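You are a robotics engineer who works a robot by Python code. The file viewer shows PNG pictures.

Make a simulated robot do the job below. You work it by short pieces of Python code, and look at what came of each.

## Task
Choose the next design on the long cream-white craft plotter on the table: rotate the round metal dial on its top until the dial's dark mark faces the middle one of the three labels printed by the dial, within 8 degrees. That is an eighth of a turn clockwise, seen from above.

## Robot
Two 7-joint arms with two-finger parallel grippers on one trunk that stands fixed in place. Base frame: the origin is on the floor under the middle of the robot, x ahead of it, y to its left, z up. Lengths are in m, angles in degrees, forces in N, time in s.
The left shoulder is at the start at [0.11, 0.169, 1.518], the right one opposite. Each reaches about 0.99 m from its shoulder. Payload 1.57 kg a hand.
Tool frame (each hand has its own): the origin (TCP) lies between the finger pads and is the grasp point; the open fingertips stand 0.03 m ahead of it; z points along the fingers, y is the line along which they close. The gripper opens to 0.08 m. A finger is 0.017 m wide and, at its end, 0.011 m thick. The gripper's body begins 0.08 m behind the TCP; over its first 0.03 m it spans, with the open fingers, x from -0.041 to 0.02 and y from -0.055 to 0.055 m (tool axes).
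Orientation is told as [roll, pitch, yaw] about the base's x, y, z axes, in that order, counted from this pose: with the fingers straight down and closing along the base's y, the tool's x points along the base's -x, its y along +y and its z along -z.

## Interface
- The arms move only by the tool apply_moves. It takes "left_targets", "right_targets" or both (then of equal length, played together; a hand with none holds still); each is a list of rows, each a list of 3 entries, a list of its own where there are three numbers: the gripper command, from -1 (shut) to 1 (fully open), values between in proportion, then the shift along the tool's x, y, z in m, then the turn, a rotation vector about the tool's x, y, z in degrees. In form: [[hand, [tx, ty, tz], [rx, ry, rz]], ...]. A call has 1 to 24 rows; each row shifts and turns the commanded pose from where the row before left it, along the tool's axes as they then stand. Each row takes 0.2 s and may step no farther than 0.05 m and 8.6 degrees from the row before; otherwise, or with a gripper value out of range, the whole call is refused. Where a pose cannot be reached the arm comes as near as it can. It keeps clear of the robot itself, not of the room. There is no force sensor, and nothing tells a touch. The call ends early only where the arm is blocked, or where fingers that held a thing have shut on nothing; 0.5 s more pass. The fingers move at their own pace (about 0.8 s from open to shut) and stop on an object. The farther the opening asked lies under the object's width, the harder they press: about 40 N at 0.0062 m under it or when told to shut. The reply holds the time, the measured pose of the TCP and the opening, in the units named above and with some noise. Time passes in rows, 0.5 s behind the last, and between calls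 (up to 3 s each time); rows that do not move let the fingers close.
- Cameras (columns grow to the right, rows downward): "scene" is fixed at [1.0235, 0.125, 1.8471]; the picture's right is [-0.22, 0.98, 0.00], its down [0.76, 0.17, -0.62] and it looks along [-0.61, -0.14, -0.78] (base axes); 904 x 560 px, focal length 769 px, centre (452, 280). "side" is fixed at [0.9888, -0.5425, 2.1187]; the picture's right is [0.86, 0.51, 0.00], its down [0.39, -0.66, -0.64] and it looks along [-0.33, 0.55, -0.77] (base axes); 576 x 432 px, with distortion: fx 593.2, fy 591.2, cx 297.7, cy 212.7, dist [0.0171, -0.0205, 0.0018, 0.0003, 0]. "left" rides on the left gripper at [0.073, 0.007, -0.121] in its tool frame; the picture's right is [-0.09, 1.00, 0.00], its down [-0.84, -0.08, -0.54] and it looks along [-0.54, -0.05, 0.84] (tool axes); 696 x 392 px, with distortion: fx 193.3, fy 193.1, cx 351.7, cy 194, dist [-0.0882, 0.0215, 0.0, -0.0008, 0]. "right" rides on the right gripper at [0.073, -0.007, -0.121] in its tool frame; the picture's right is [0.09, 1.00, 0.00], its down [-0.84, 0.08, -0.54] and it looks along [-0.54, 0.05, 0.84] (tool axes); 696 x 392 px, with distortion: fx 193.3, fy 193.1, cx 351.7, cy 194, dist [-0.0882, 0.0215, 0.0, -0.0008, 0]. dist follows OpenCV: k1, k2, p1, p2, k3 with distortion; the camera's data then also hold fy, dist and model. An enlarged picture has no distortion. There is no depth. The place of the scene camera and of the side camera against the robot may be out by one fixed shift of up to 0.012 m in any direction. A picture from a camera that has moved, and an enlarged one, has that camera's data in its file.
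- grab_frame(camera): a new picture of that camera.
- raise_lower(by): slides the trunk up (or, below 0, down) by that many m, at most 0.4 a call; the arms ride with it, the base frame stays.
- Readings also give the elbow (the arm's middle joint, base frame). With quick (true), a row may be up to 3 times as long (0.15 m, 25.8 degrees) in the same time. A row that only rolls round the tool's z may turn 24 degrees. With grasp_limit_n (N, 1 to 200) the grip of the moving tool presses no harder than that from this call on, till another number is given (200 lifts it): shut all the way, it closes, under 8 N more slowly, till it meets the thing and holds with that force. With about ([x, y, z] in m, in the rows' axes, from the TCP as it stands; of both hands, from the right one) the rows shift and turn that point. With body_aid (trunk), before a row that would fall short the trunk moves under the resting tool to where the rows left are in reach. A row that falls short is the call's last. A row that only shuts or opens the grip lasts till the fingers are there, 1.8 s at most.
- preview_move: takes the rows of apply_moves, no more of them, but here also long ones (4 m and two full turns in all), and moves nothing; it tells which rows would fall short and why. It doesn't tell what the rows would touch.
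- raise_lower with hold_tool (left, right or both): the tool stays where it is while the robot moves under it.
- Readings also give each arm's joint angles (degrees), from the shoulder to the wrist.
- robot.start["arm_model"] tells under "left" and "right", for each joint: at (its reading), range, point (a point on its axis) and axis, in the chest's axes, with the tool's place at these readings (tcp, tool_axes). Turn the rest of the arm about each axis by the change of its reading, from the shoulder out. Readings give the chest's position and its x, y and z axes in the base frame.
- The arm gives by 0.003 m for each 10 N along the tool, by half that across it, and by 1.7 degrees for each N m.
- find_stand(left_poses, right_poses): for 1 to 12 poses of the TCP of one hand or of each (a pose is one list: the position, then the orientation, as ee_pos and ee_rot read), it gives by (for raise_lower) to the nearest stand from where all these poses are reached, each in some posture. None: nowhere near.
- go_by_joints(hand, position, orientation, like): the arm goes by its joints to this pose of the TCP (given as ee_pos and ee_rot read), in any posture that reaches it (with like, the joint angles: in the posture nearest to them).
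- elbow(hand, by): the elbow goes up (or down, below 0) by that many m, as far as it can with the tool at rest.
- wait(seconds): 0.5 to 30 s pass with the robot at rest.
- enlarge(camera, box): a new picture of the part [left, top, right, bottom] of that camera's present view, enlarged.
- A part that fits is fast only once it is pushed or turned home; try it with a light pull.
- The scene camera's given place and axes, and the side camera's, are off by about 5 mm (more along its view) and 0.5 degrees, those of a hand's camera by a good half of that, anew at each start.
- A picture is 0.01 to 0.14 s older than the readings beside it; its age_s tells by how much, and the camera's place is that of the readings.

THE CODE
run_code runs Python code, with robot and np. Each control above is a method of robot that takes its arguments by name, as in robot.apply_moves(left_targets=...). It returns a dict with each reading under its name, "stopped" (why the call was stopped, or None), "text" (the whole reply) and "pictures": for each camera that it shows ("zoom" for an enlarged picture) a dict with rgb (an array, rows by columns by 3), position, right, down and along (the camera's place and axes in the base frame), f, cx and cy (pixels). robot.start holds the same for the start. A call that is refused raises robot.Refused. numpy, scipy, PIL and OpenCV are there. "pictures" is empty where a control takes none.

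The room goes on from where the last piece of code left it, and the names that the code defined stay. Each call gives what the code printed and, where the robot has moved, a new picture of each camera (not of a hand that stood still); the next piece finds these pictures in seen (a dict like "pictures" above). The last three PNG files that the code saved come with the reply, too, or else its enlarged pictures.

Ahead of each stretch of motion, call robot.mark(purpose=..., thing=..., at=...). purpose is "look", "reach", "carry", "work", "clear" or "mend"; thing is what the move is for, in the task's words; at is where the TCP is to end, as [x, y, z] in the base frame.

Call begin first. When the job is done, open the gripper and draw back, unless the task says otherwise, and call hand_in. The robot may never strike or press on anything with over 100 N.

Request:
begin()

```text
The code runs in /workdir/runs/start0.
t: 0.0
left_ee_pos: [0.6549, 0.1687, 1.1574]
left_ee_rot: [0.0, 0.1, 0.0]
left_width: 0.0799
left_joint angles: [53.1, 32.3, -34.8, 4.0, 6.8, -36.0, 18.5]
left_elbow: [0.4668, 0.2327, 1.4059]
right_ee_pos: [0.6559, -0.1686, 1.1876]
right_ee_rot: [0.0, 0.1, 0.0]
right_width: 0.0798
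right_joint angles: [52.5, 34.1, -33.9, 4.1, 12.0, -36.8, 19.2]
right_elbow: [0.4674, -0.2339, 1.4285]
trunk travel left (down, up): [-0.832, 0.058]
chest position: [0.0045, -0.0007, 1.4324]
chest axes: [[1.0, 0.0, -0.0034], [0.0, 1.0, 0.0], [0.0034, 0.0, 1.0]]
at 0 s; pictures: scene, right, left, side
```

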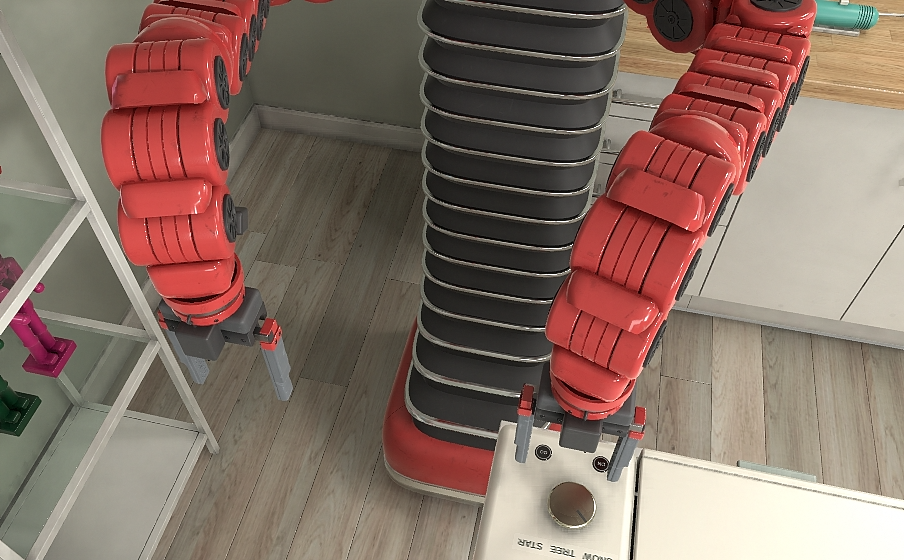

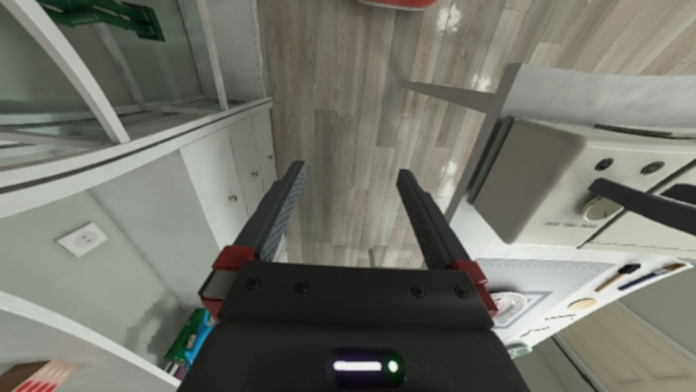

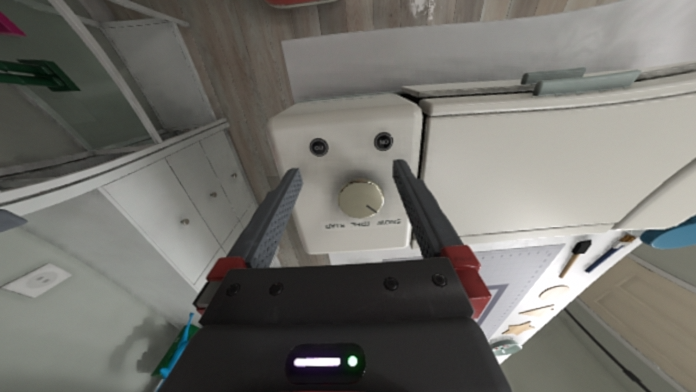

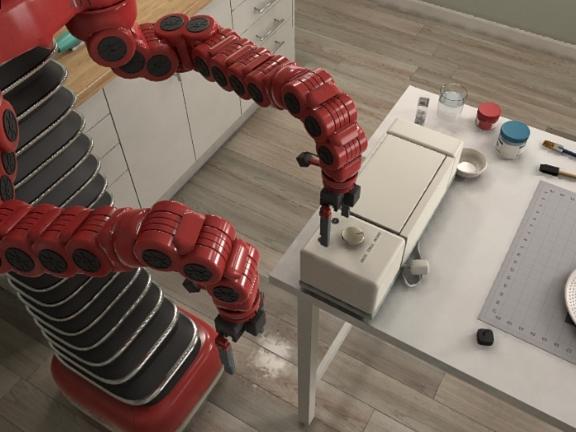

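```python
from PIL import Image
import json
print({k:(v if k not in('pictures','arm_model') else '..') for k,v in robot.start.items()})
for k,p in robot.start['pictures'].items():
    print(k,{a:b for a,b in p.items() if a!='rgb'})
zs=robot.enlarge(camera='scene',box=[500,430,650,560])
zl=robot.enlarge(camera='left',box=[300,130,420,250])
zd=robot.enlarge(camera='side',box=[310,195,400,285])
for z in (zs,zl,zd):
    p=z['pictures']['zoom']; print(p['rgb'].shape,{a:b for a,b in p.items() if a!='rgb'})
```

```text
{'stopped': None, 'text': 't: 0.0\nleft_ee_pos: [0.6549, 0.1687, 1.1574]\nleft_ee_rot: [0.0, 0.1, 0.0]\nleft_width: 0.0799\nleft_joint angles: [53.1, 32.3, -34.8, 4.0, 6.8, -36.0, 18.5]\nleft_elbow: [0.4668, 0.2327, 1.4059]\nright_ee_pos: [0.6559, -0.1686, 1.1876]\nright_ee_rot: [0.0, 0.1, 0.0]\nright_width: 0.0798\nright_joint angles: [52.5, 34.1, -33.9, 4.1, 12.0, -36.8, 19.2]\nright_elbow: [0.4674, -0.2339, 1.4285]\ntrunk travel left (down, up): [-0.832, 0.058]\nchest position: [0.0045, -0.0007, 1.4324]\nchest axes: [[1.0, 0.0, -0.0034], [0.0, 1.0, 0.0], [0.0034, 0.0, 1.0]]', 't': 0.0, 'left_ee_pos': [0.6549, 0.1687, 1.1574], 'left_ee_rot': [0.0, 0.1, 0.0], 'left_width': 0.0799, 'left_joint angles': [53.1, 32.3, -34.8, 4.0, 6.8, -36.0, 18.5], 'left_elbow': [0.4668, 0.2327, 1.4059], 'right_ee_pos': [0.6559, -0.1686, 1.1876], 'right_ee_rot': [0.0, 0.1, 0.0], 'right_width': 0.0798, 'right_joint angles': [52.5, 34.1, -33.9, 4.1, 12.0, -36.8, 19.2], 'right_elbow': [0.4674, -0.2339, 1.4285], 'trunk travel left (down, up)': [-0.832, 0.058], 'chest position': [0.0045, -0.0007, 1.4324], 'chest axes': [[1.0, 0.0, -0.0034], [0.0, 1.0, 0.0], [0.0034, 0.0, 1.0]], 'pictures': '..', 'arm_model': '..'}
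scene {'position': array([1.0235, 0.125 , 1.8471]), 'right': array([-0.2195,  0.9756,  0.    ]), 'down': array([ 0.7626,  0.1716, -0.6237]), 'along': array([-0.6085, -0.1369, -0.7817]), 'f': 769.3, 'cx': 452.0, 'cy': 280.0, 'age_s': 0.09}
right {'position': array([ 0.582 , -0.1766,  1.3085]), 'right': array([-9.070e-02,  9.958e-01, -3.000e-04]), 'down': array([0.8375, 0.0764, 0.541 ]), 'along': array([ 0.5388,  0.0487, -0.841 ]), 'f': 193.3, 'cx': 351.7, 'cy': 194.0, 'fy': 193.1, 'dist': array([-0.0882,  0.0215,  0.    , -0.0008,  0.    ]), 'model': 'radial', 'age_s': 0.031}
left {'position': array([0.5822, 0.176 , 1.2813]), 'right': array([ 9.140e-02,  9.959e-01, -2.000e-04]), 'down': array([ 0.8378, -0.0767,  0.5406]), 'along': array([ 0.5383, -0.0496, -0.8412]), 'f': 193.3, 'cx': 351.7, 'cy': 194.0, 'fy': 193.1, 'dist': array([-0.0882,  0.0215,  0.    , -0.0008,  0.    ]), 'model': 'radial', 'age_s': 0.047}
side {'position': array([ 0.9888, -0.5425,  2.1187]), 'right': array([0.8593, 0.5114, 0.    ]), 'down': array([ 0.3945, -0.6629, -0.6364]), 'along': array([-0.3255,  0.5469, -0.7714]), 'f': 593.2, 'cx': 297.7, 'cy': 212.7, 'fy': 591.2, 'dist': array([ 0.0171, -0.0205,  0.0018,  0.0003,  0.    ]), 'model': 'radial', 'age_s': 0.055}
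(560, 904, 3) {'position': array([1.0235, 0.125 , 1.8471]), 'right': array([-0.2195,  0.9756,  0.    ]), 'down': array([ 0.7626,  0.1716, -0.6237]), 'along': array([-0.6085, -0.1369, -0.7817]), 'f': 3313.9, 'cx': -77.8, 'cy': -646.2, 'age_s': 0.09}
(390, 696, 3) {'position': array([0.5822, 0.176 , 1.2813]), 'right': array([ 9.140e-02,  9.959e-01, -2.000e-04]), 'down': array([ 0.8378, -0.0767,  0.5406]), 'along': array([ 0.5383, -0.0496, -0.8412]), 'f': 614.4, 'cx': 320.4, 'cy': 207.8, 'age_s': 0.047}
(435, 576, 3) {'position': array([ 0.9888, -0.5425,  2.1187]), 'right': array([0.8593, 0.5114, 0.    ]), 'down': array([ 0.3945, -0.6629, -0.6364]), 'along': array([-0.3255,  0.5469, -0.7714]), 'f': 2861.1, 'cx': 11.6, 'cy': 85.5, 'age_s': 0.055}
at 0 s; pictures: 002_zoom.png, 003_zoom.png, 004_zoom.png
```

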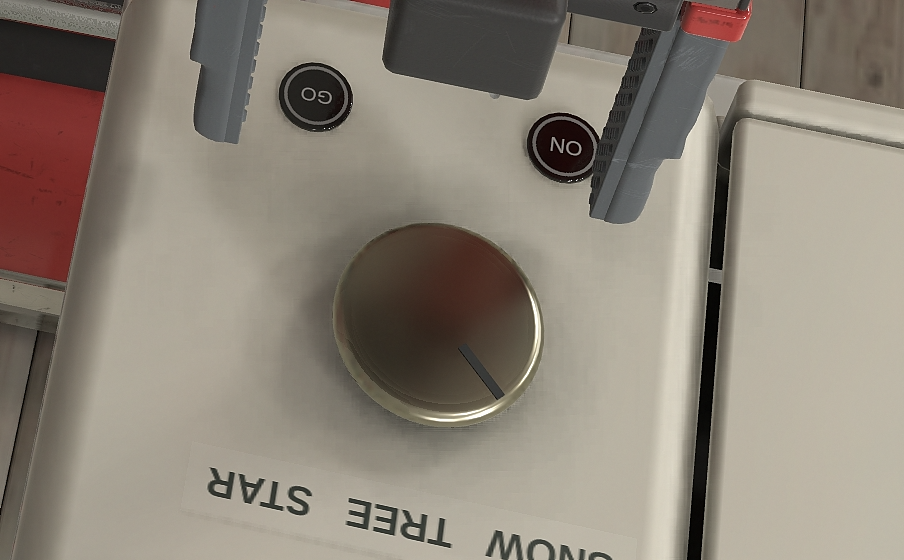

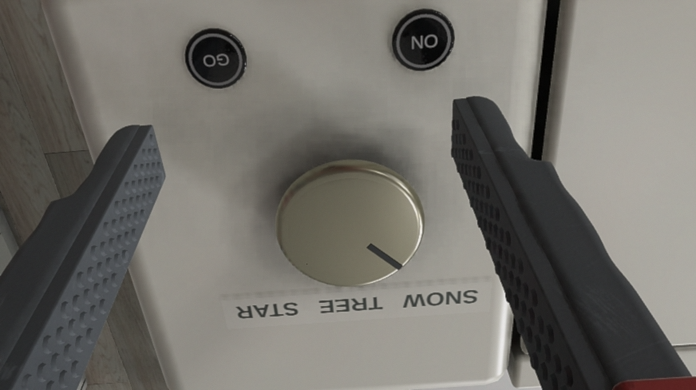

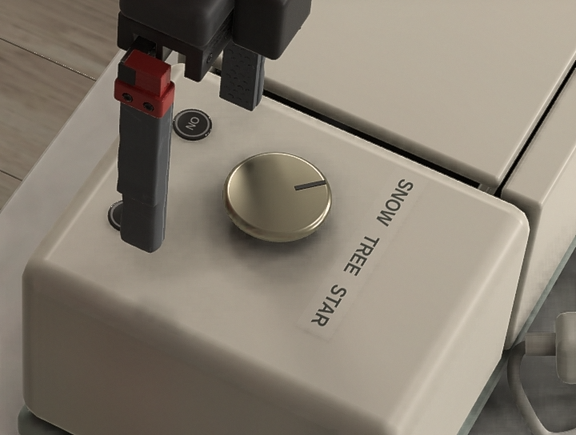

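```python
S,L,D=[z['pictures']['zoom'] for z in (zs,zl,zd)]
def ray(p,uv):
    d=p['along']+p['right']*(uv[0]-p['cx'])/p['f']+p['down']*(uv[1]-p['cy'])/p.get('fy',p['f'])
    return np.array(p['position']),d/np.linalg.norm(d)
def tri(obs):
    A=np.zeros((3,3));b=np.zeros(3)
    rs=[ray(p,uv) for p,uv in obs]
    for o,d in rs:
        M=np.eye(3)-np.outer(d,d);A+=M;b+=M@o
    x=np.linalg.solve(A,b)
    return x,[np.round(((np.eye(3)-np.outer(d,d))@(x-o))*1000,1) for o,d in rs]
def onz(p,uv,z):
    o,d=ray(p,uv);return o+d*(z-o[2])/d[2]
def proj(p,x):
    v=np.array(x)-p['position'];a=v@p['along']
    return np.array([p['cx']+p['f']*(v@p['right'])/a,p['cy']+p.get('fy',p['f'])*(v@p['down'])/a])
np.set_printoptions(precision=4,suppress=True)
pts={'in':[(461,348),(369,245),(295,187)],'out':[(501,398),(402,267),(326,183)],'ON':[(565,148),(423,40),(192,124)],'TREE':[(399,523),(351,305),(361,256)],'STAR':[(260,492),(267,310),(329,302)]}
for k,v in pts.items():
    print(k,tri(list(zip((S,L,D),v))), tri(list(zip((S,L),v)))[0], tri([(L,v[1]),(D,v[2])])[0])
zs2=robot.enlarge(camera='scene',box=[505,465,655,560])
zl2=robot.enlarge(camera='left',box=[305,172,421,237])
zd2=robot.enlarge(camera='side',box=[305,205,401,277])
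```

```text
in (array([0.7057, 0.1813, 1.1144]), [array([-3.1,  0.9,  1.4]), array([0.3, 0.2, 0.2]), array([ 2.8, -1.1, -1.6])]) [0.7078 0.1809 1.1109] [0.7032 0.1811 1.1175]
out (array([0.7159, 0.1916, 1.114 ]), [array([-2.5,  0.9,  1.1]), array([-0. , -0.4, -0.1]), array([ 2.5, -0.5, -1.1])]) [0.7178 0.1915 1.1117] [0.7139 0.1915 1.1164]
ON (array([0.6432, 0.2016, 1.0975]), [array([-2.6,  1.2,  1.4]), array([0.5, 0. , 0.2]), array([ 2.1, -1.3, -1.6])]) [0.6441 0.2015 1.0929] [0.6416 0.2013 1.101 ]
TREE (array([0.7438, 0.1732, 1.1004]), [array([-2.7,  0.4,  1. ]), array([0. , 0.1, 0. ]), array([ 2.7, -0.5, -1. ])]) [0.746 0.173 1.098] [0.7415 0.173  1.1028]
STAR (array([0.7434, 0.1415, 1.1018]), [array([-3.5,  0.4,  1.3]), array([0.8, 1.2, 0.4]), array([ 2.7, -1.6, -1.7])]) [0.7458 0.1404 1.0979] [0.7405 0.1415 1.1046]
at 0 s; pictures: 005_zoom.png, 006_zoom.png, 007_zoom.png
```

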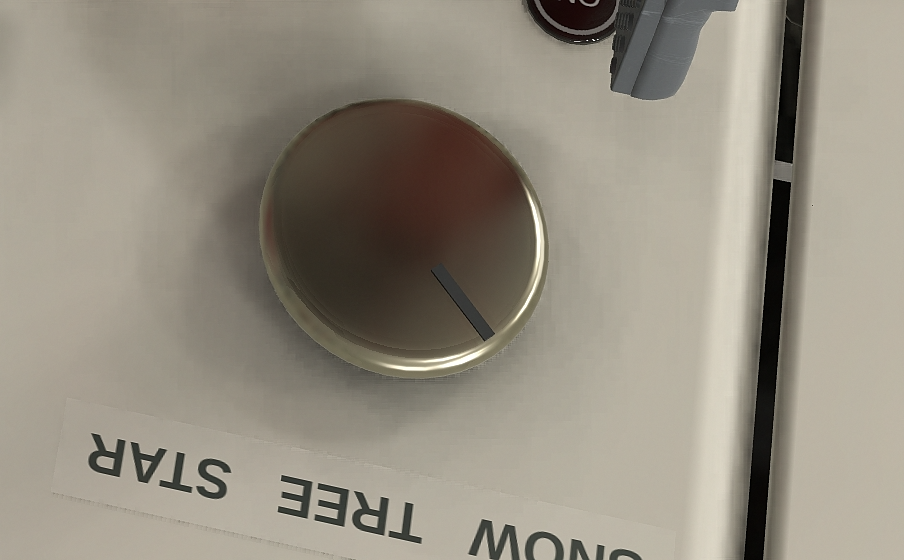

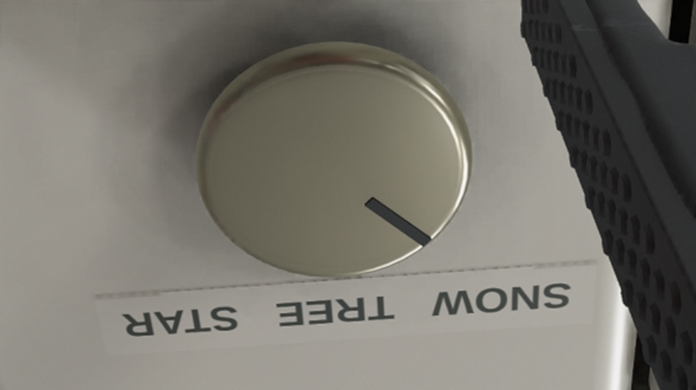

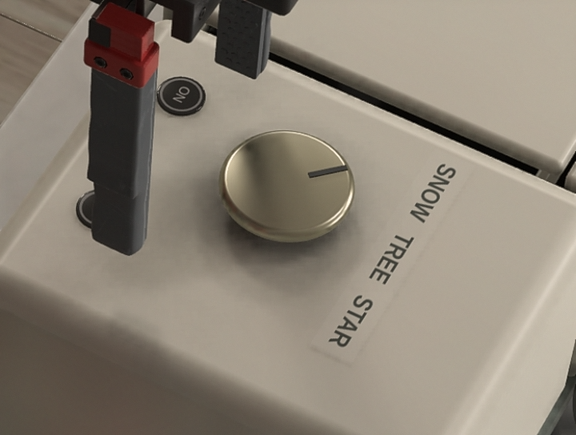

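```python
import cv2
S2,L2,D2=[z['pictures']['zoom'] for z in (zs2,zl2,zd2)]
tcp=np.array(robot.start['left_ee_pos'])
def overlay(p,name,ptsl,scale=2):
    im=cv2.resize(np.ascontiguousarray(p['rgb']).astype(np.uint8),None,fx=scale,fy=scale,interpolation=cv2.INTER_CUBIC)
    for x,c in ptsl:
        u=(proj(p,x)+0.5)*scale-0.5
        cv2.circle(im,(int(round(u[0])),int(round(u[1]))),2,c,-1)
    Image.fromarray(im).save(name)
tips=[(tcp+np.array([sx*0.0085,sy*w,-0.03]),(0,255,0)) for sx in(-1,1) for sy in(-1,1) for w in (0.04,0.051)]
c=np.array([0.6985,0.1745,1.112])
circ=[(c+0.025*np.array([np.cos(a),np.sin(a),0]),(255,0,0)) for a in np.linspace(0,2*np.pi,36,endpoint=False)]+[(c,(255,0,0))]
overlay(S,'a.png',tips+circ,1.5);overlay(L,'b.png',tips+circ);overlay(D,'c.png',tips+circ)
```

```text
at 0 s; pictures: a.png, b.png, c.png
```

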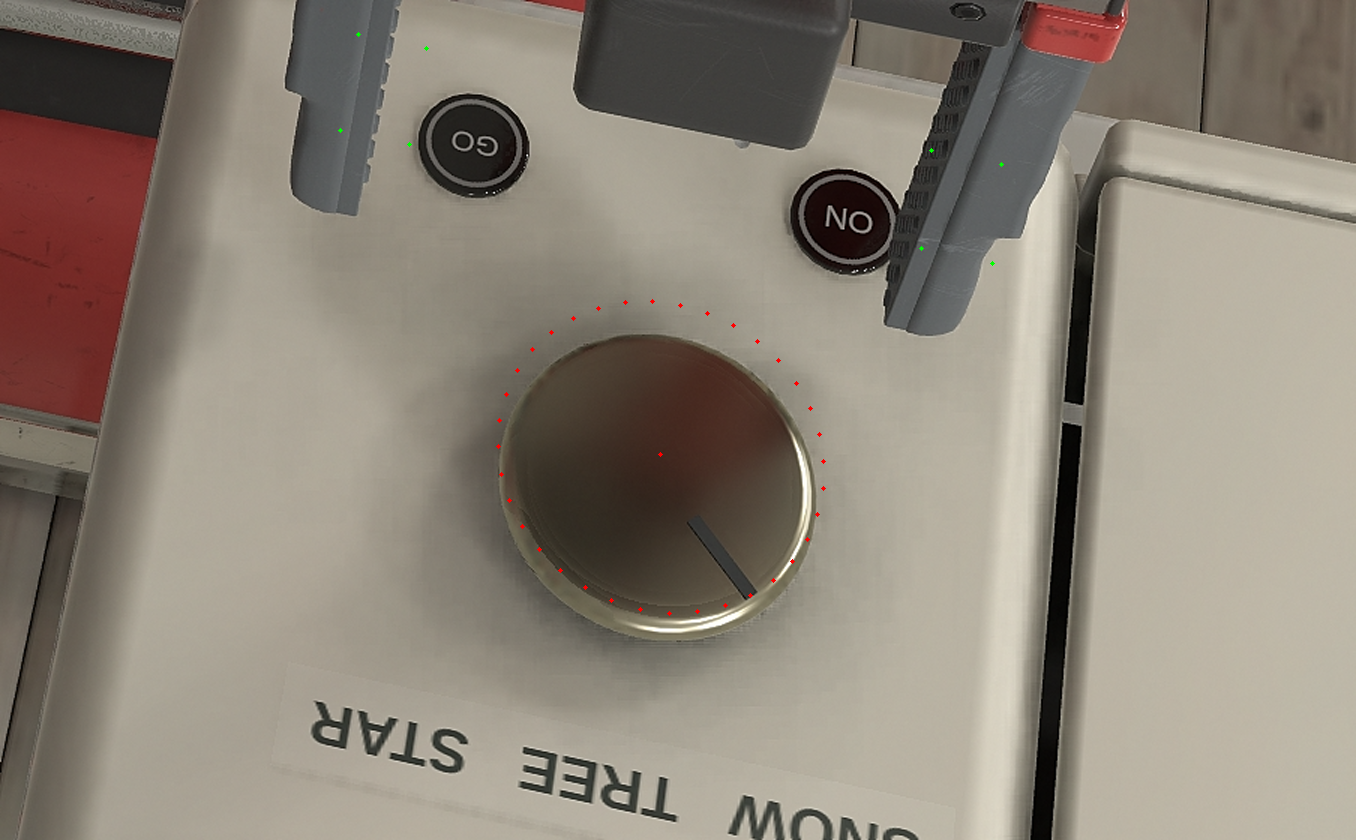

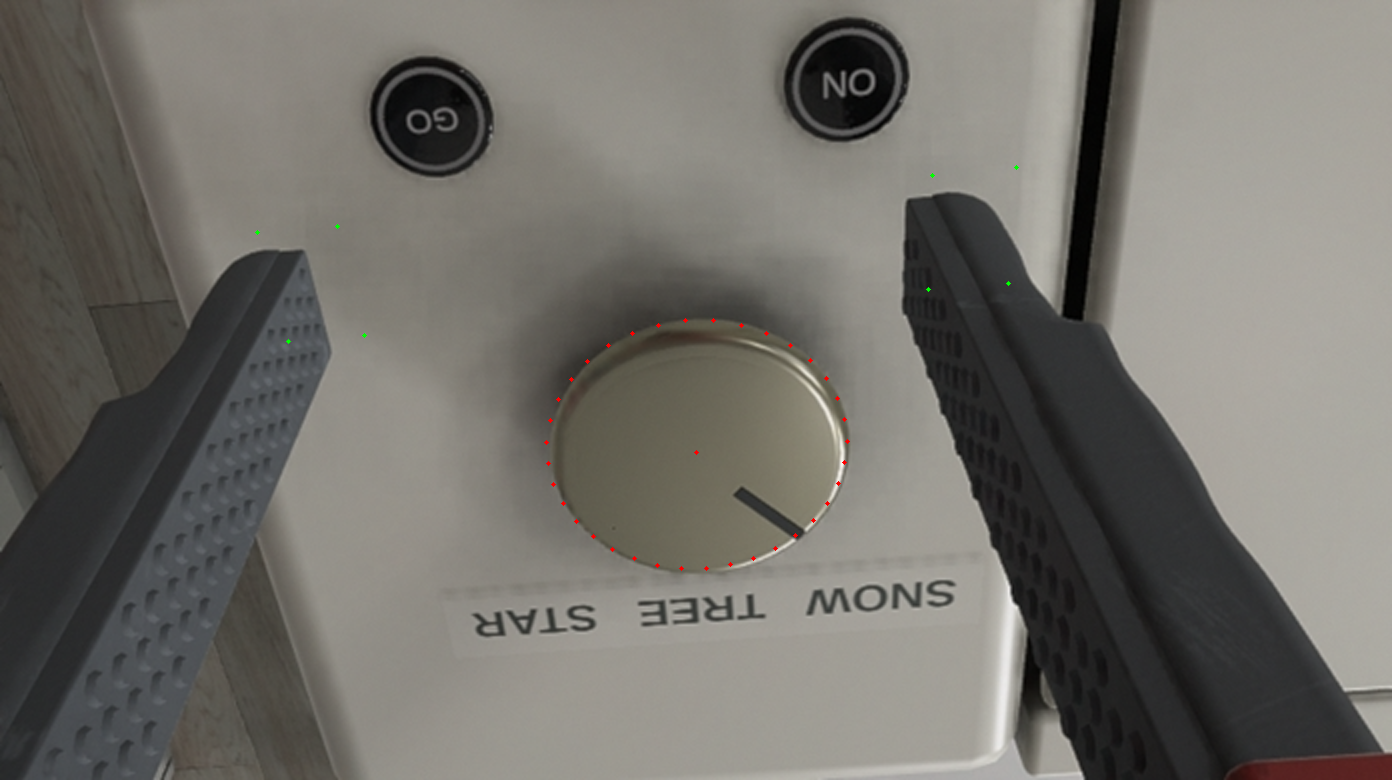

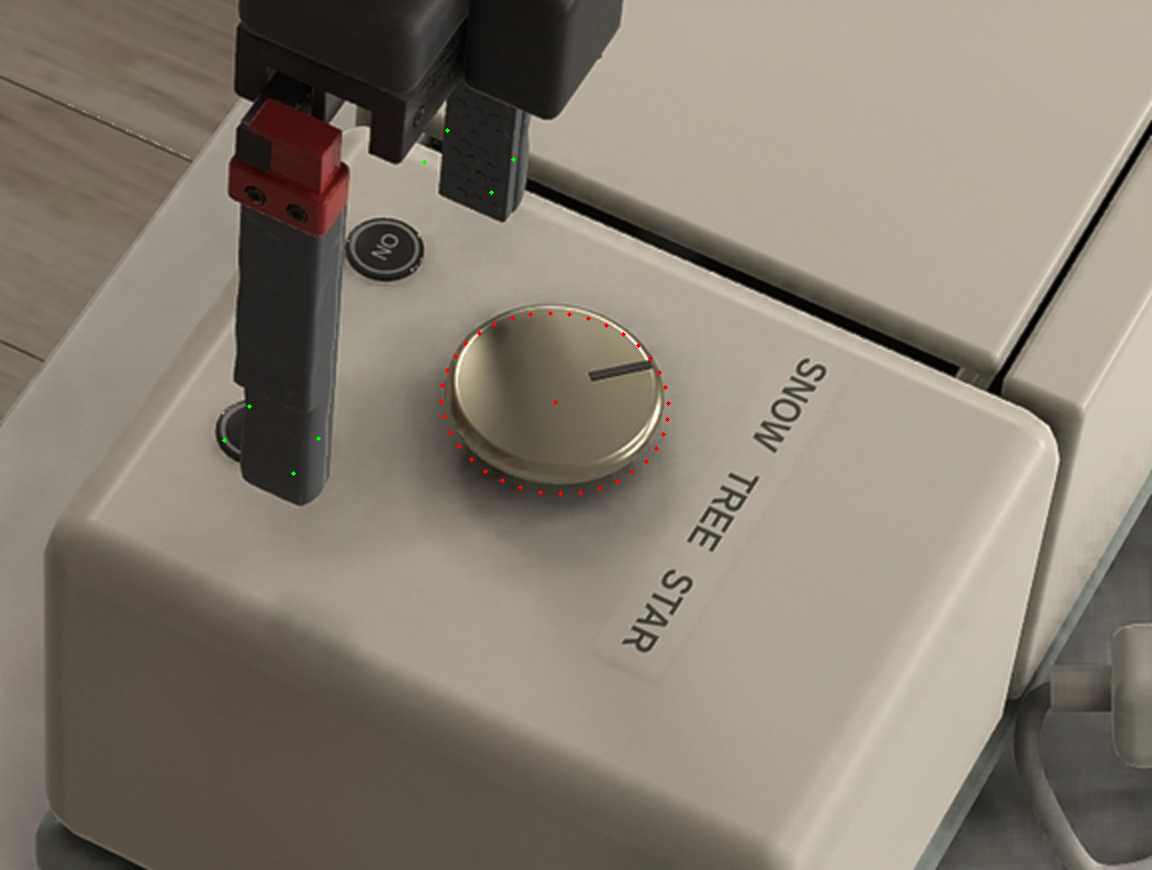

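```python
print(tri([(S,(886/1.5,325/1.5)),(L,(452,156)),(D,(251.5,110.5))]), tcp+[0.0085,0.04,-0.03])
R1=robot.enlarge(camera='right',box=[540,150,680,240])['pictures']['zoom']
S3=robot.enlarge(camera='scene',box=[160,310,320,410])['pictures']['zoom']
D3=robot.enlarge(camera='side',box=[190,310,286,382])['pictures']['zoom']
```

```text
(array([0.6706, 0.2065, 1.1202]), [array([-2.6,  0.9,  1.3]), array([-0.1, -0.4, -0.1]), array([ 2.6, -0.5, -1.2])]) [0.6634 0.2087 1.1274]
at 0 s; pictures: 008_zoom.png, 009_zoom.png, 010_zoom.png
```

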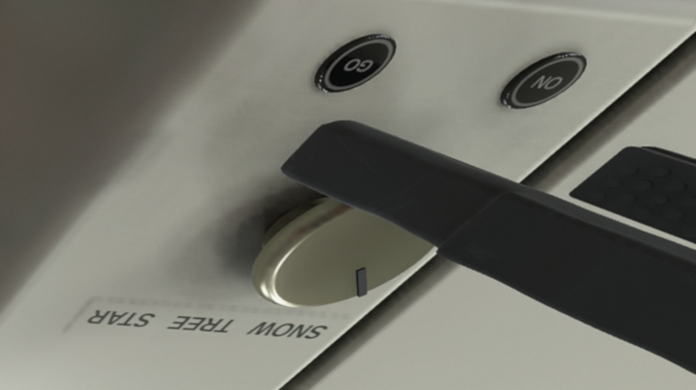

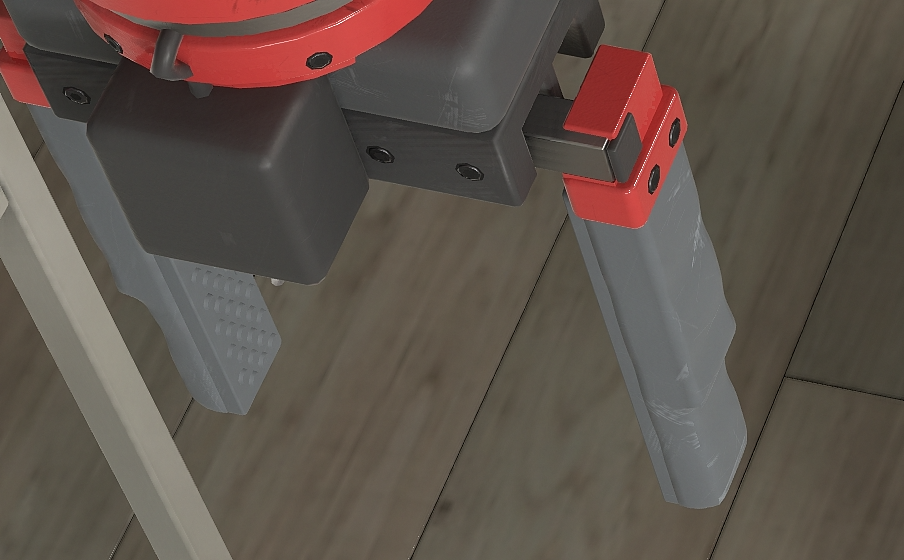

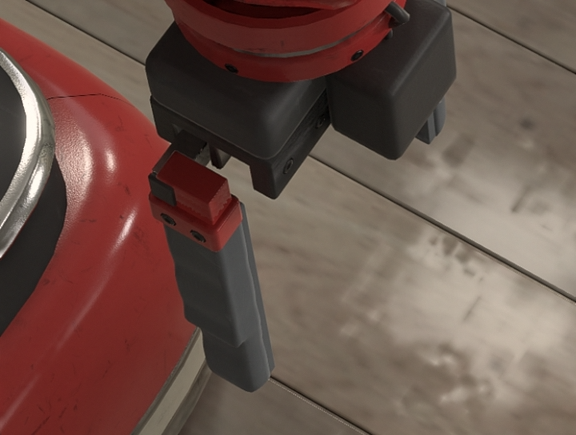

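```python
for i in range(3):
    g=robot.grab_frame(camera='left'); print(g['text'], g['pictures']['left']['position'])
R2=robot.enlarge(camera='right',box=[280,140,440,230])['pictures']['zoom']
print(robot.start['arm_model']['left'])
```

```text
taken [0.5822 0.176  1.2813]
taken [0.5822 0.176  1.2813]
taken [0.5822 0.176  1.2813]
{'at': [53.13, 32.3, -34.84, 3.97, 6.78, -36.02, 18.54], 'range': [[-141.0, 141.0], [-24.0, 37.0], [-36.0, 36.0], [-17.0, 37.0], [-164.0, 164.0], [-39.0, 39.0], [-172.0, 172.0]], 'point': [[0.1049, 0.1694, 0.0859], [0.1551, 0.2356, -0.0723], [0.2438, 0.2991, -0.0594], [0.4606, 0.2313, -0.0254], [0.5124, 0.2139, -0.0073], [0.6459, 0.1693, -0.054], [0.6462, 0.1693, -0.114]], 'axis': [[-0.0034, 0.0, 1.0], [2.4, -1.8, 0.008], [-0.151, -0.1925, 1.985], [-1.1213, -3.8125, -0.4551], [-0.8997, 0.3022, -0.3149], [-0.9536, -2.8444, -0.0051], [-0.0053, 0.0, 1.0]], 'slides': [False, False, False, False, False, False, False], 'tcp': [0.647, 0.1693, -0.269], 'tool_axes': [[-1.0, 0.0, -0.0053], [0.0, 1.0, 0.0], [0.0053, 0.0, -1.0]]}
at 0 s; pictures: 014_zoom.png
```

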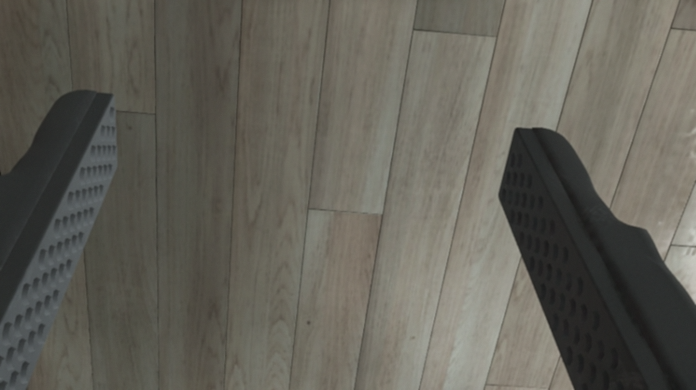

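```python
from scipy.optimize import least_squares
from scipy.spatial.transform import Rotation as Rot
tL=np.array([0.6550,0.1689,1.1598]); tR=np.array([0.6552,-0.1692,1.1875])
# tip inner corners: name -> (hand, sx, sy)
obs=[('S',S,('L',1,-1),(357/1.5,214/1.5)),('S',S,('L',1,1),(886/1.5,325/1.5)),
('L',L,('L',1,-1),(165.5,176.5)),('L',L,('L',1,1),(452,156)),('L',L,('L',-1,1),(453.5,99.5)),('L',L,('L',-1,-1),(151.5,125)),
('D',D,('L',1,1),(251.5,110.5)),('D',D,('L',-1,1),(220,96)),
('R',R1,('L',1,1),(570,194)),('R',R1,('L',-1,1),(626,147)),
('S',S3,('R',1,-1),(246,414)),('S',S3,('R',-1,-1),(282,341)),('S',S3,('R',1,1),(667,501)),
('R',R2,('R',-1,-1),(113,94)),('R',R2,('R',1,-1),(117,163)),('R',R2,('R',-1,1),(515,128)),('R',R2,('R',1,1),(499,195)),
]
P={'in':[('S',S2,(436,267)),('L',L2,(369,201)),('D',D2,(308,175)),('R',R1,(362,268))],
'out':[('S',S2,(490,338)),('L',L2,(428,242)),('D',D2,(347,168)),('R',R1,(362,295))],
'ON':[('S',S,(565,147)),('L',L,(423.5,41)),('D',D2,(181,95)),('R',R1,(546,82))],
'GO':[('S',S,(316,96)),('L',L,(215.5,59)),('R',R1,(358,65))],
'TREE':[('S',S2,(349,509)),('L',L2,(335,311)),('D',D2,(392,259)),('R',R1,(201,324))],
'STAR':[('S',S2,(159,467)),('L',L2,(181,320)),('D',D2,(351,323)),('R',R1,(121,319))]}
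names=list(P);cams='SLDR'
def adj(p,q):
    Rm=Rot.from_rotvec(q[3:]).as_matrix();r=dict(p)
    r['position']=p['position']+q[:3]
    for k in('right','down','along'): r[k]=Rm@p[k]
    return r
def res(x):
    q={c:x[6*i:6*i+6] for i,c in enumerate(cams)};sh=x[24:27];w,hw,ln=x[27:30];X=x[30:].reshape(-1,3)
    r=[]
    for c in cams:
        s=1 if c in'SD' else .55
        r+=list((q[c][:3]-(sh if c in 'SD' else 0))/(0.004*s))+list(q[c][3:]/np.radians(.4*s))
    r+=list(sh/0.006)+[(w-.0075)/.002,(hw-.04)/.001,(ln-.03)/.001]
    for c,p,(h,sx,sy),uv in obs:
        x3=(tL if h=='L' else tR)+[sx*w,sy*hw,-ln]
        r+=list((proj(adj(p,q[c]),x3)-uv)/2)
    for n,x3 in zip(names,X):
        for c,p,uv in P[n]: r+=list((proj(adj(p,q[c]),x3)-uv)/2)
    return np.array(r)
x0=np.r_[np.zeros(27),.0075,.04,.03,np.concatenate([tri([(p,uv) for c,p,uv in P[n]])[0] for n in names])]
sol=least_squares(res,x0,x_scale=0.001);x=sol.x
cov=np.linalg.inv(sol.jac.T@sol.jac);sd=np.sqrt(np.diag(cov))
print(sol.cost,np.round(sol.fun,1));Q={c:x[6*i:6*i+6] for i,c in enumerate(cams)};print(Q,x[24:30])
X=dict(zip(names,x[30:].reshape(-1,3)))
for n,s in zip(names,sd[30:].reshape(-1,3)):print(n,X[n],s)
```

```text
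12.769320402411175 [-0.7 -0.2 -0.2  0.6  1.   0.  -1.1  1.8  0.4  0.3  0.   0.5 -0.2  0.5
 -0.1  0.5  0.1 -0.3 -1.3 -0.6  0.8  1.7  0.5  0.5 -1.3  0.5 -0.5  0.2
  0.9  0.5 -0.3  0.2 -0.1 -0.  -0.4 -0.2  0.3 -1.3  0.3  0.4  0.   0.2
  0.3  0.3  0.2  0.5 -0.3  0.6  1.   0.1  0.2 -0.1  0.1  0.4 -0.2 -0.2
  0.5 -0.1 -0.1  0.6 -0.2 -0.4 -0.5 -0.5  0.1 -0.3  0.1 -0.1  0.2  0.2
 -0.3  0.4 -0.1  0.1  0.   0.  -0.1 -0.1  0.  -0.1  0.1 -0.2 -0.   0.
  0.1 -0.1 -0.1  0.   0.2 -0.3  0.   0.2 -0.2 -0.   0.   0.4 -0.2  0.1
 -0.6 -0.   0.3 -0.1 -0.1  0.1  0.1  0.4 -0.1 -0.6 -0.3 -0.7]
{'S': array([-0.011 ,  0.0023, -0.0039,  0.0045,  0.0067,  0.    ]), 'L': array([-0.0024,  0.004 ,  0.0009,  0.0011,  0.    ,  0.0021]), 'D': array([-0.0087,  0.0048, -0.0035,  0.0037,  0.001 , -0.0022]), 'R': array([-0.0028, -0.0013,  0.0018,  0.0066,  0.0019,  0.0018])} [-0.0081  0.0029 -0.003   0.008   0.0409  0.0305]
in [0.6972 0.1852 1.1231] [0.0003 0.0003 0.0009]
out [0.7073 0.1952 1.123 ] [0.0003 0.0003 0.001 ]
ON [0.6368 0.2045 1.1096] [0.0004 0.0004 0.001 ]
GO [0.6368 0.1446 1.1096] [0.0004 0.0004 0.001 ]
TREE [0.7348 0.1775 1.1086] [0.0003 0.0003 0.001 ]
STAR [0.7347 0.1463 1.1085] [0.0003 0.0003 0.001 ]
at 0 s; pictures: none, as the robot has not moved
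```

```python
Sa,La,Da,Ra=adj(S2,Q['S']),adj(L2,Q['L']),adj(D2,Q['D']),adj(R1,Q['R'])
rimS=[(260,230),(275,165),(320,117),(390,99),(460,117),(520,170),(548,250),(535,315),(490,360),(420,378),(350,362),(290,310)]
rimL=[(197,165),(215,103),(265,59),(335,41),(405,57),(455,100),(473,160),(456,215),(410,257),(335,276),(260,258),(213,215)]
rimD=[(219,185),(235,149),(287,130),(335,147),(356,188),(340,225),(290,242),(240,224)]
def fitc(p,rim,z):
    pts=np.array([onz(p,uv,z)[:2] for uv in rim])
    s=least_squares(lambda c:np.linalg.norm(pts-c[:2],axis=1)-c[2],[*pts.mean(0),.024]);return s.x,np.abs(s.fun).max()
for z in(1.121,1.119,1.117):
    print(z,[fitc(p,r,z) for p,r in((Sa,rimS),(La,rimL),(Da,rimD))])
c=np.array([0.6895,0.1776,0])
def ring(r,z,col):return [(c+[r*np.cos(a),r*np.sin(a),z],col) for a in np.linspace(0,2*np.pi,48,endpoint=False)]
rr=ring(.0235,1.1205,(255,0,0))+ring(.0235,1.1165,(0,255,0))+ring(.0175,1.1085,(0,0,255))
overlay(Ra,'a.png',rr);overlay(La,'b.png',rr);overlay(Da,'c.png',rr)
```

```text
1.121 [(array([0.6923, 0.1796, 0.0239]), np.float64(0.00033847861004363683)), (array([0.691 , 0.1798, 0.024 ]), np.float64(0.00043762891493550823)), (array([0.6924, 0.1791, 0.0245]), np.float64(0.0005448043873205848))]
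1.119 [(array([0.6915, 0.1798, 0.024 ]), np.float64(0.0003394159569956451)), (array([0.6924, 0.1798, 0.0243]), np.float64(0.0004430571779577251)), (array([0.6918, 0.1806, 0.0245]), np.float64(0.0005459003478873979))]
1.117 [(array([0.6906, 0.1799, 0.024 ]), np.float64(0.00034035330393375474)), (array([0.6938, 0.1798, 0.0246]), np.float64(0.00044848544096753873)), (array([0.6912, 0.182 , 0.0246]), np.float64(0.0005469963084594708))]
at 0 s; pictures: a.png, b.png, c.png
```

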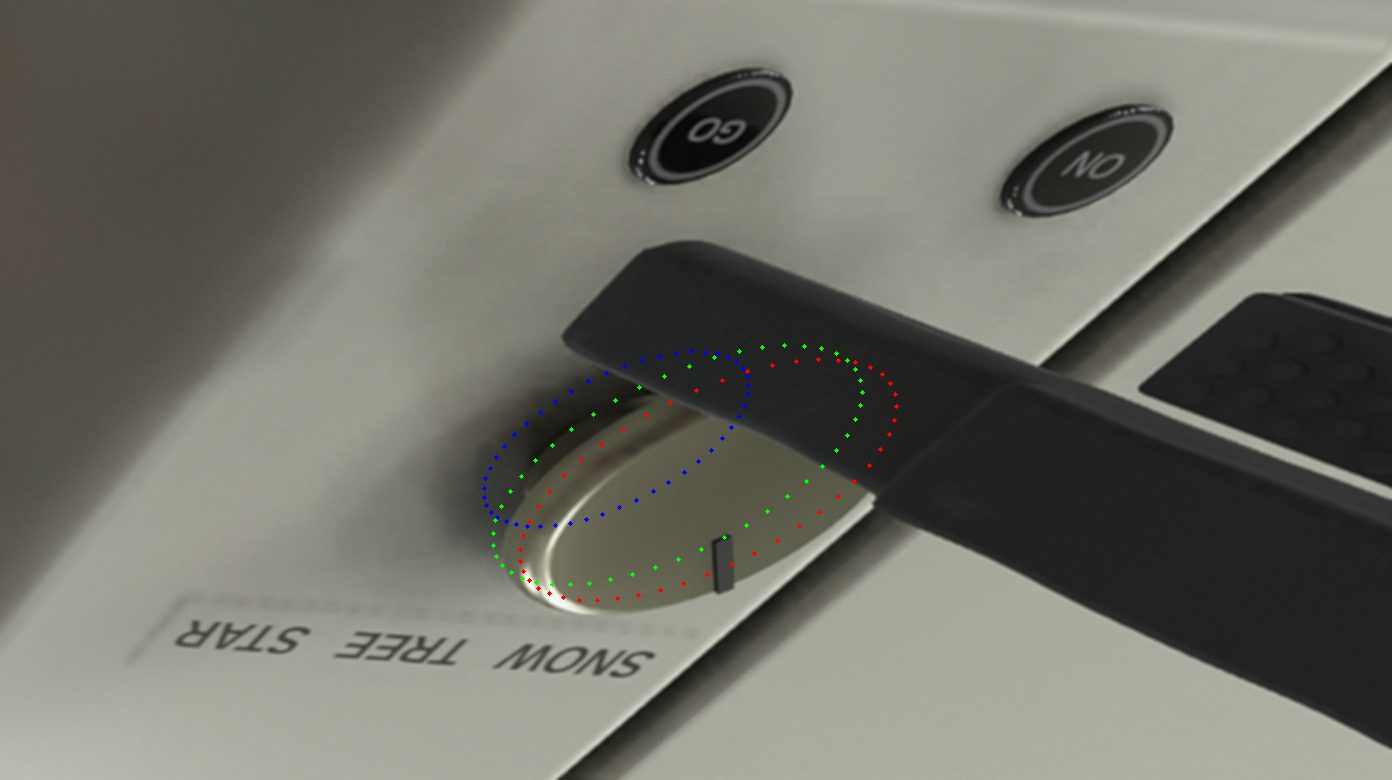

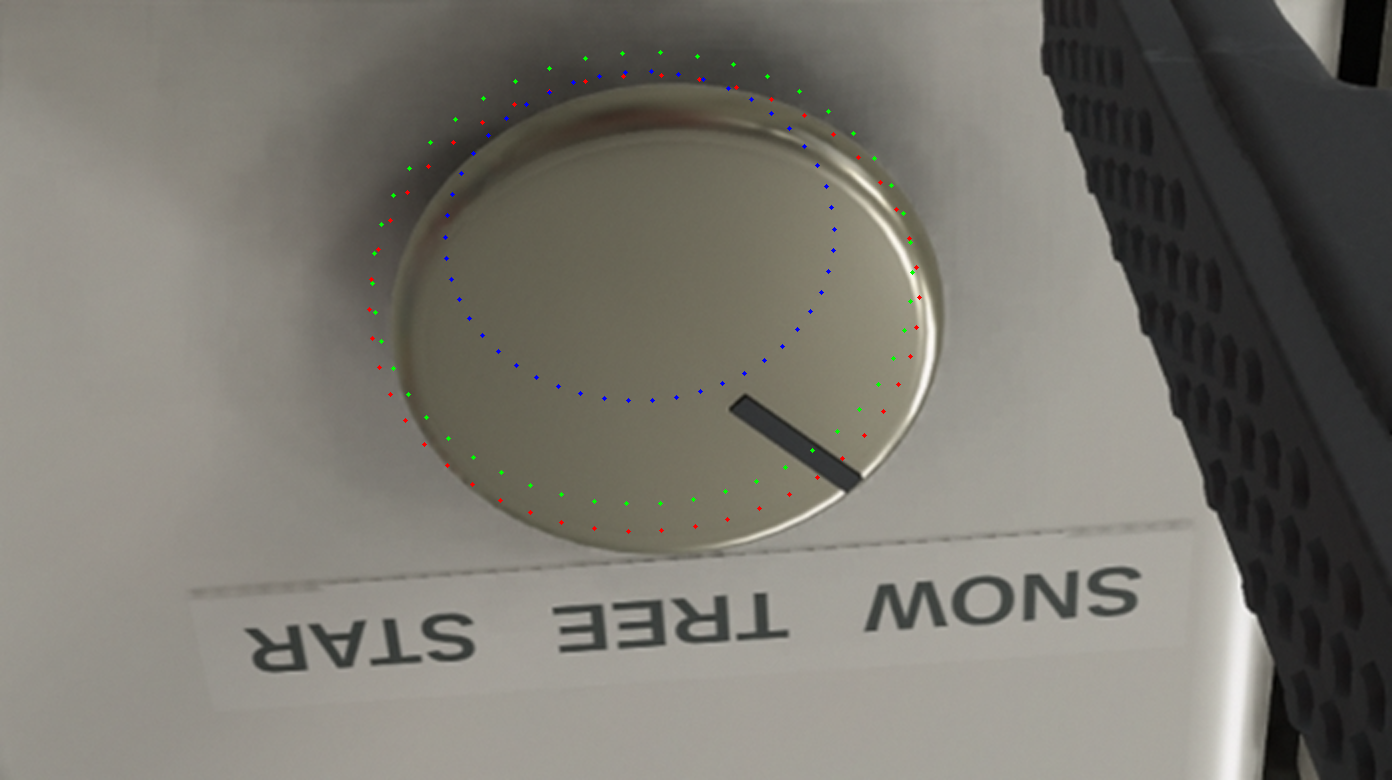

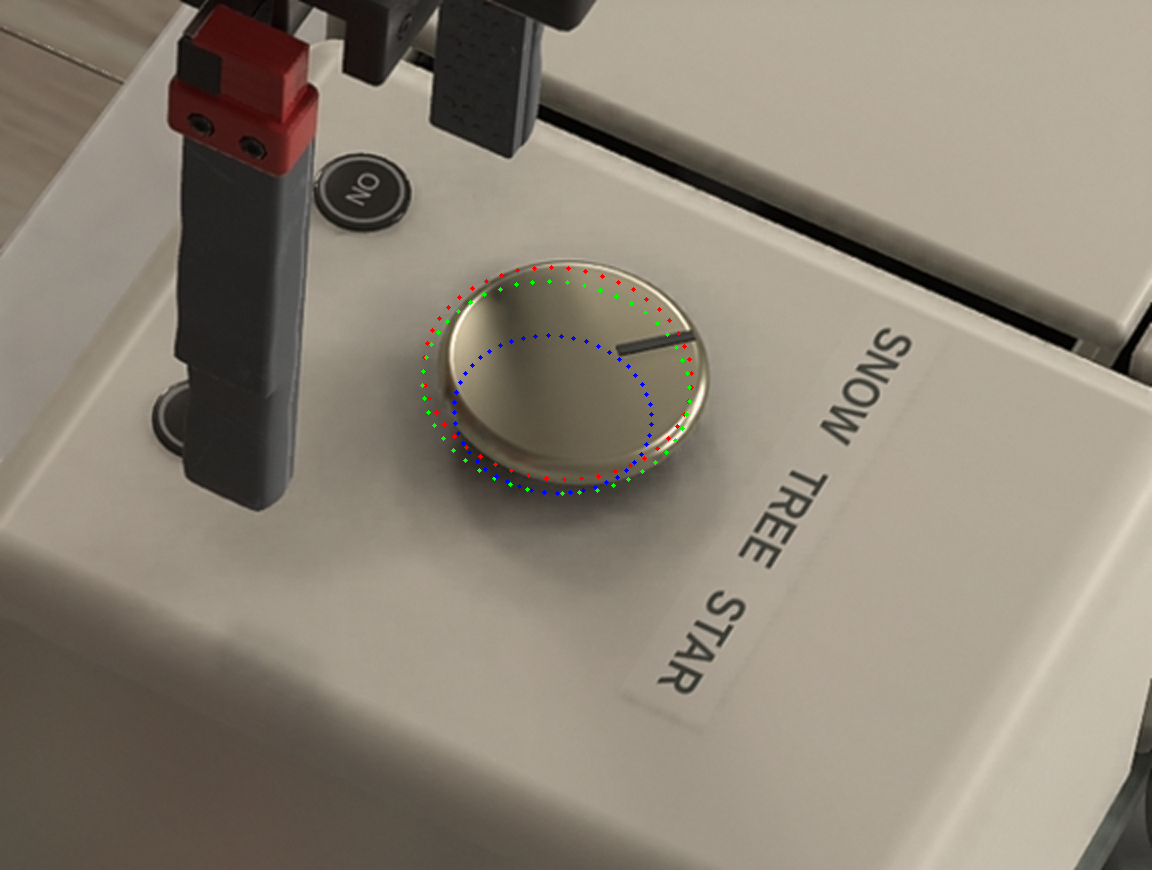

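```python
R0=np.diag([-1.,1,-1])
def Rt(yaw): return Rot.from_euler('z',yaw,degrees=True).as_matrix()@R0
def rows(p0,y0,way):
    out=[];p=np.array(p0,float);y=y0
    for g,q,yy in way:
        q=np.array(q,float)
        out.append([float(g),[float(v) for v in Rt(y).T@(q-p)],[0.,0.,float(-(yy-y))]]);p=q;y=yy
    return out
C=np.array([0.6918,0.1798,1.1432])
way=[]
for s,sz,g in[(.2,0,1),(.5,.05,.95),(.8,.2,.85),(.97,.5,.75),(1,.85,.7),(1,1,.7)]:
    q=tL+(C-tL)*[s,s,sz];way.append((g,q,22*s))
app=rows(tL,0,way)
turn=[[-1,[0,0,0],[0,0,a]] for a in(4,7,8,8,8,7,4)]
print(app)
print(robot.preview_move(left_targets=app+turn+[[1,[0,0,-.08],[0,0,0]]])['text'])
```

```text
[[1.0, [-0.007360000000000033, 0.0021799999999999875, 0.0], [0.0, 0.0, -4.4]], [0.95, [-0.011258333606559836, 0.0024133844292619786, 0.0008299999999998864], [0.0, 0.0, -6.6]], [0.85, [-0.011461109520143451, 0.0011033895809168135, 0.0024900000000001037], [0.0, 0.0, -6.600000000000001]], [0.75, [-0.006523452225273284, -0.00012536372911446826, 0.0049799999999999844], [0.0, 0.0, -3.7399999999999984]], [0.7, [-0.0011473027116296185, -9.716731902911857e-05, 0.005809999999999871], [0.0, 0.0, -0.6600000000000001]], [0.7, [0.0, 0.0, 0.0024900000000001032], [0.0, 0.0, 0.0]]]
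every row is in reach
at 0 s; pictures: scene, side
```

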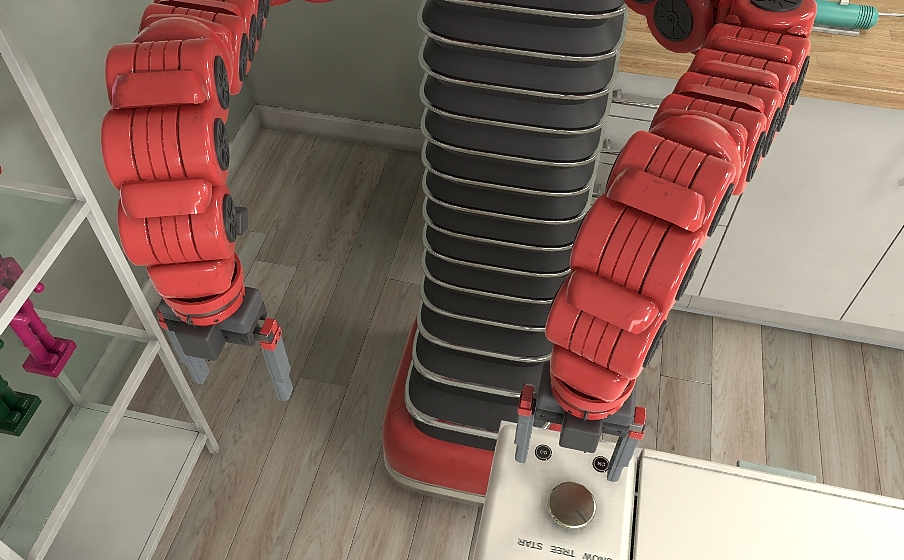

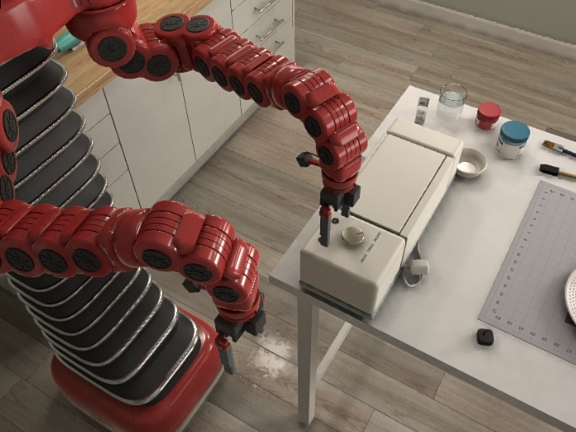

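```python
robot.mark(purpose='reach',thing='round metal dial',at=C.tolist())
r=robot.apply_moves(left_targets=app);print(r['text'],r['stopped'])
def views():
    a=robot.enlarge(camera='left',box=[280,130,430,215])['pictures']['zoom']
    b=robot.enlarge(camera='right',box=[540,165,660,235])['pictures']['zoom']
    c=robot.enlarge(camera='scene',box=[500,465,650,560])['pictures']['zoom']
    return a,b,c
a,b,c_=views();print(a['position'])
```

```text
t: 2.8
left_ee_pos: [0.6896, 0.1792, 1.1426]
left_ee_rot: [-0.1, 0.0, 22.1]
left_width: 0.0669
left_joint angles: [40.2, 32.5, -26.1, 2.1, 6.1, -34.2, 35.2]
left_elbow: [0.4953, 0.2226, 1.4027]
right_ee_pos: [0.6556, -0.1683, 1.1874]
right_ee_rot: [0.0, 0.1, 0.0]
right_width: 0.0798
right_joint angles: [52.5, 34.1, -34.0, 4.1, 12.0, -36.8, 19.2]
right_elbow: [0.4674, -0.2339, 1.4285]
left joints allow a turn about the tool's z of: [200.0, -140.0]
trunk travel left (down, up): [-0.832, 0.058]
chest position: [0.0046, -0.0007, 1.4324]
chest axes: [[1.0, 0.0, -0.0034], [0.0, 1.0, 0.0], [0.0034, 0.0, 1.0]] None
[0.6208 0.1594 1.2657]
at 3 s; pictures: scene, left, side, 018_zoom.png, 019_zoom.png, 020_zoom.png
```

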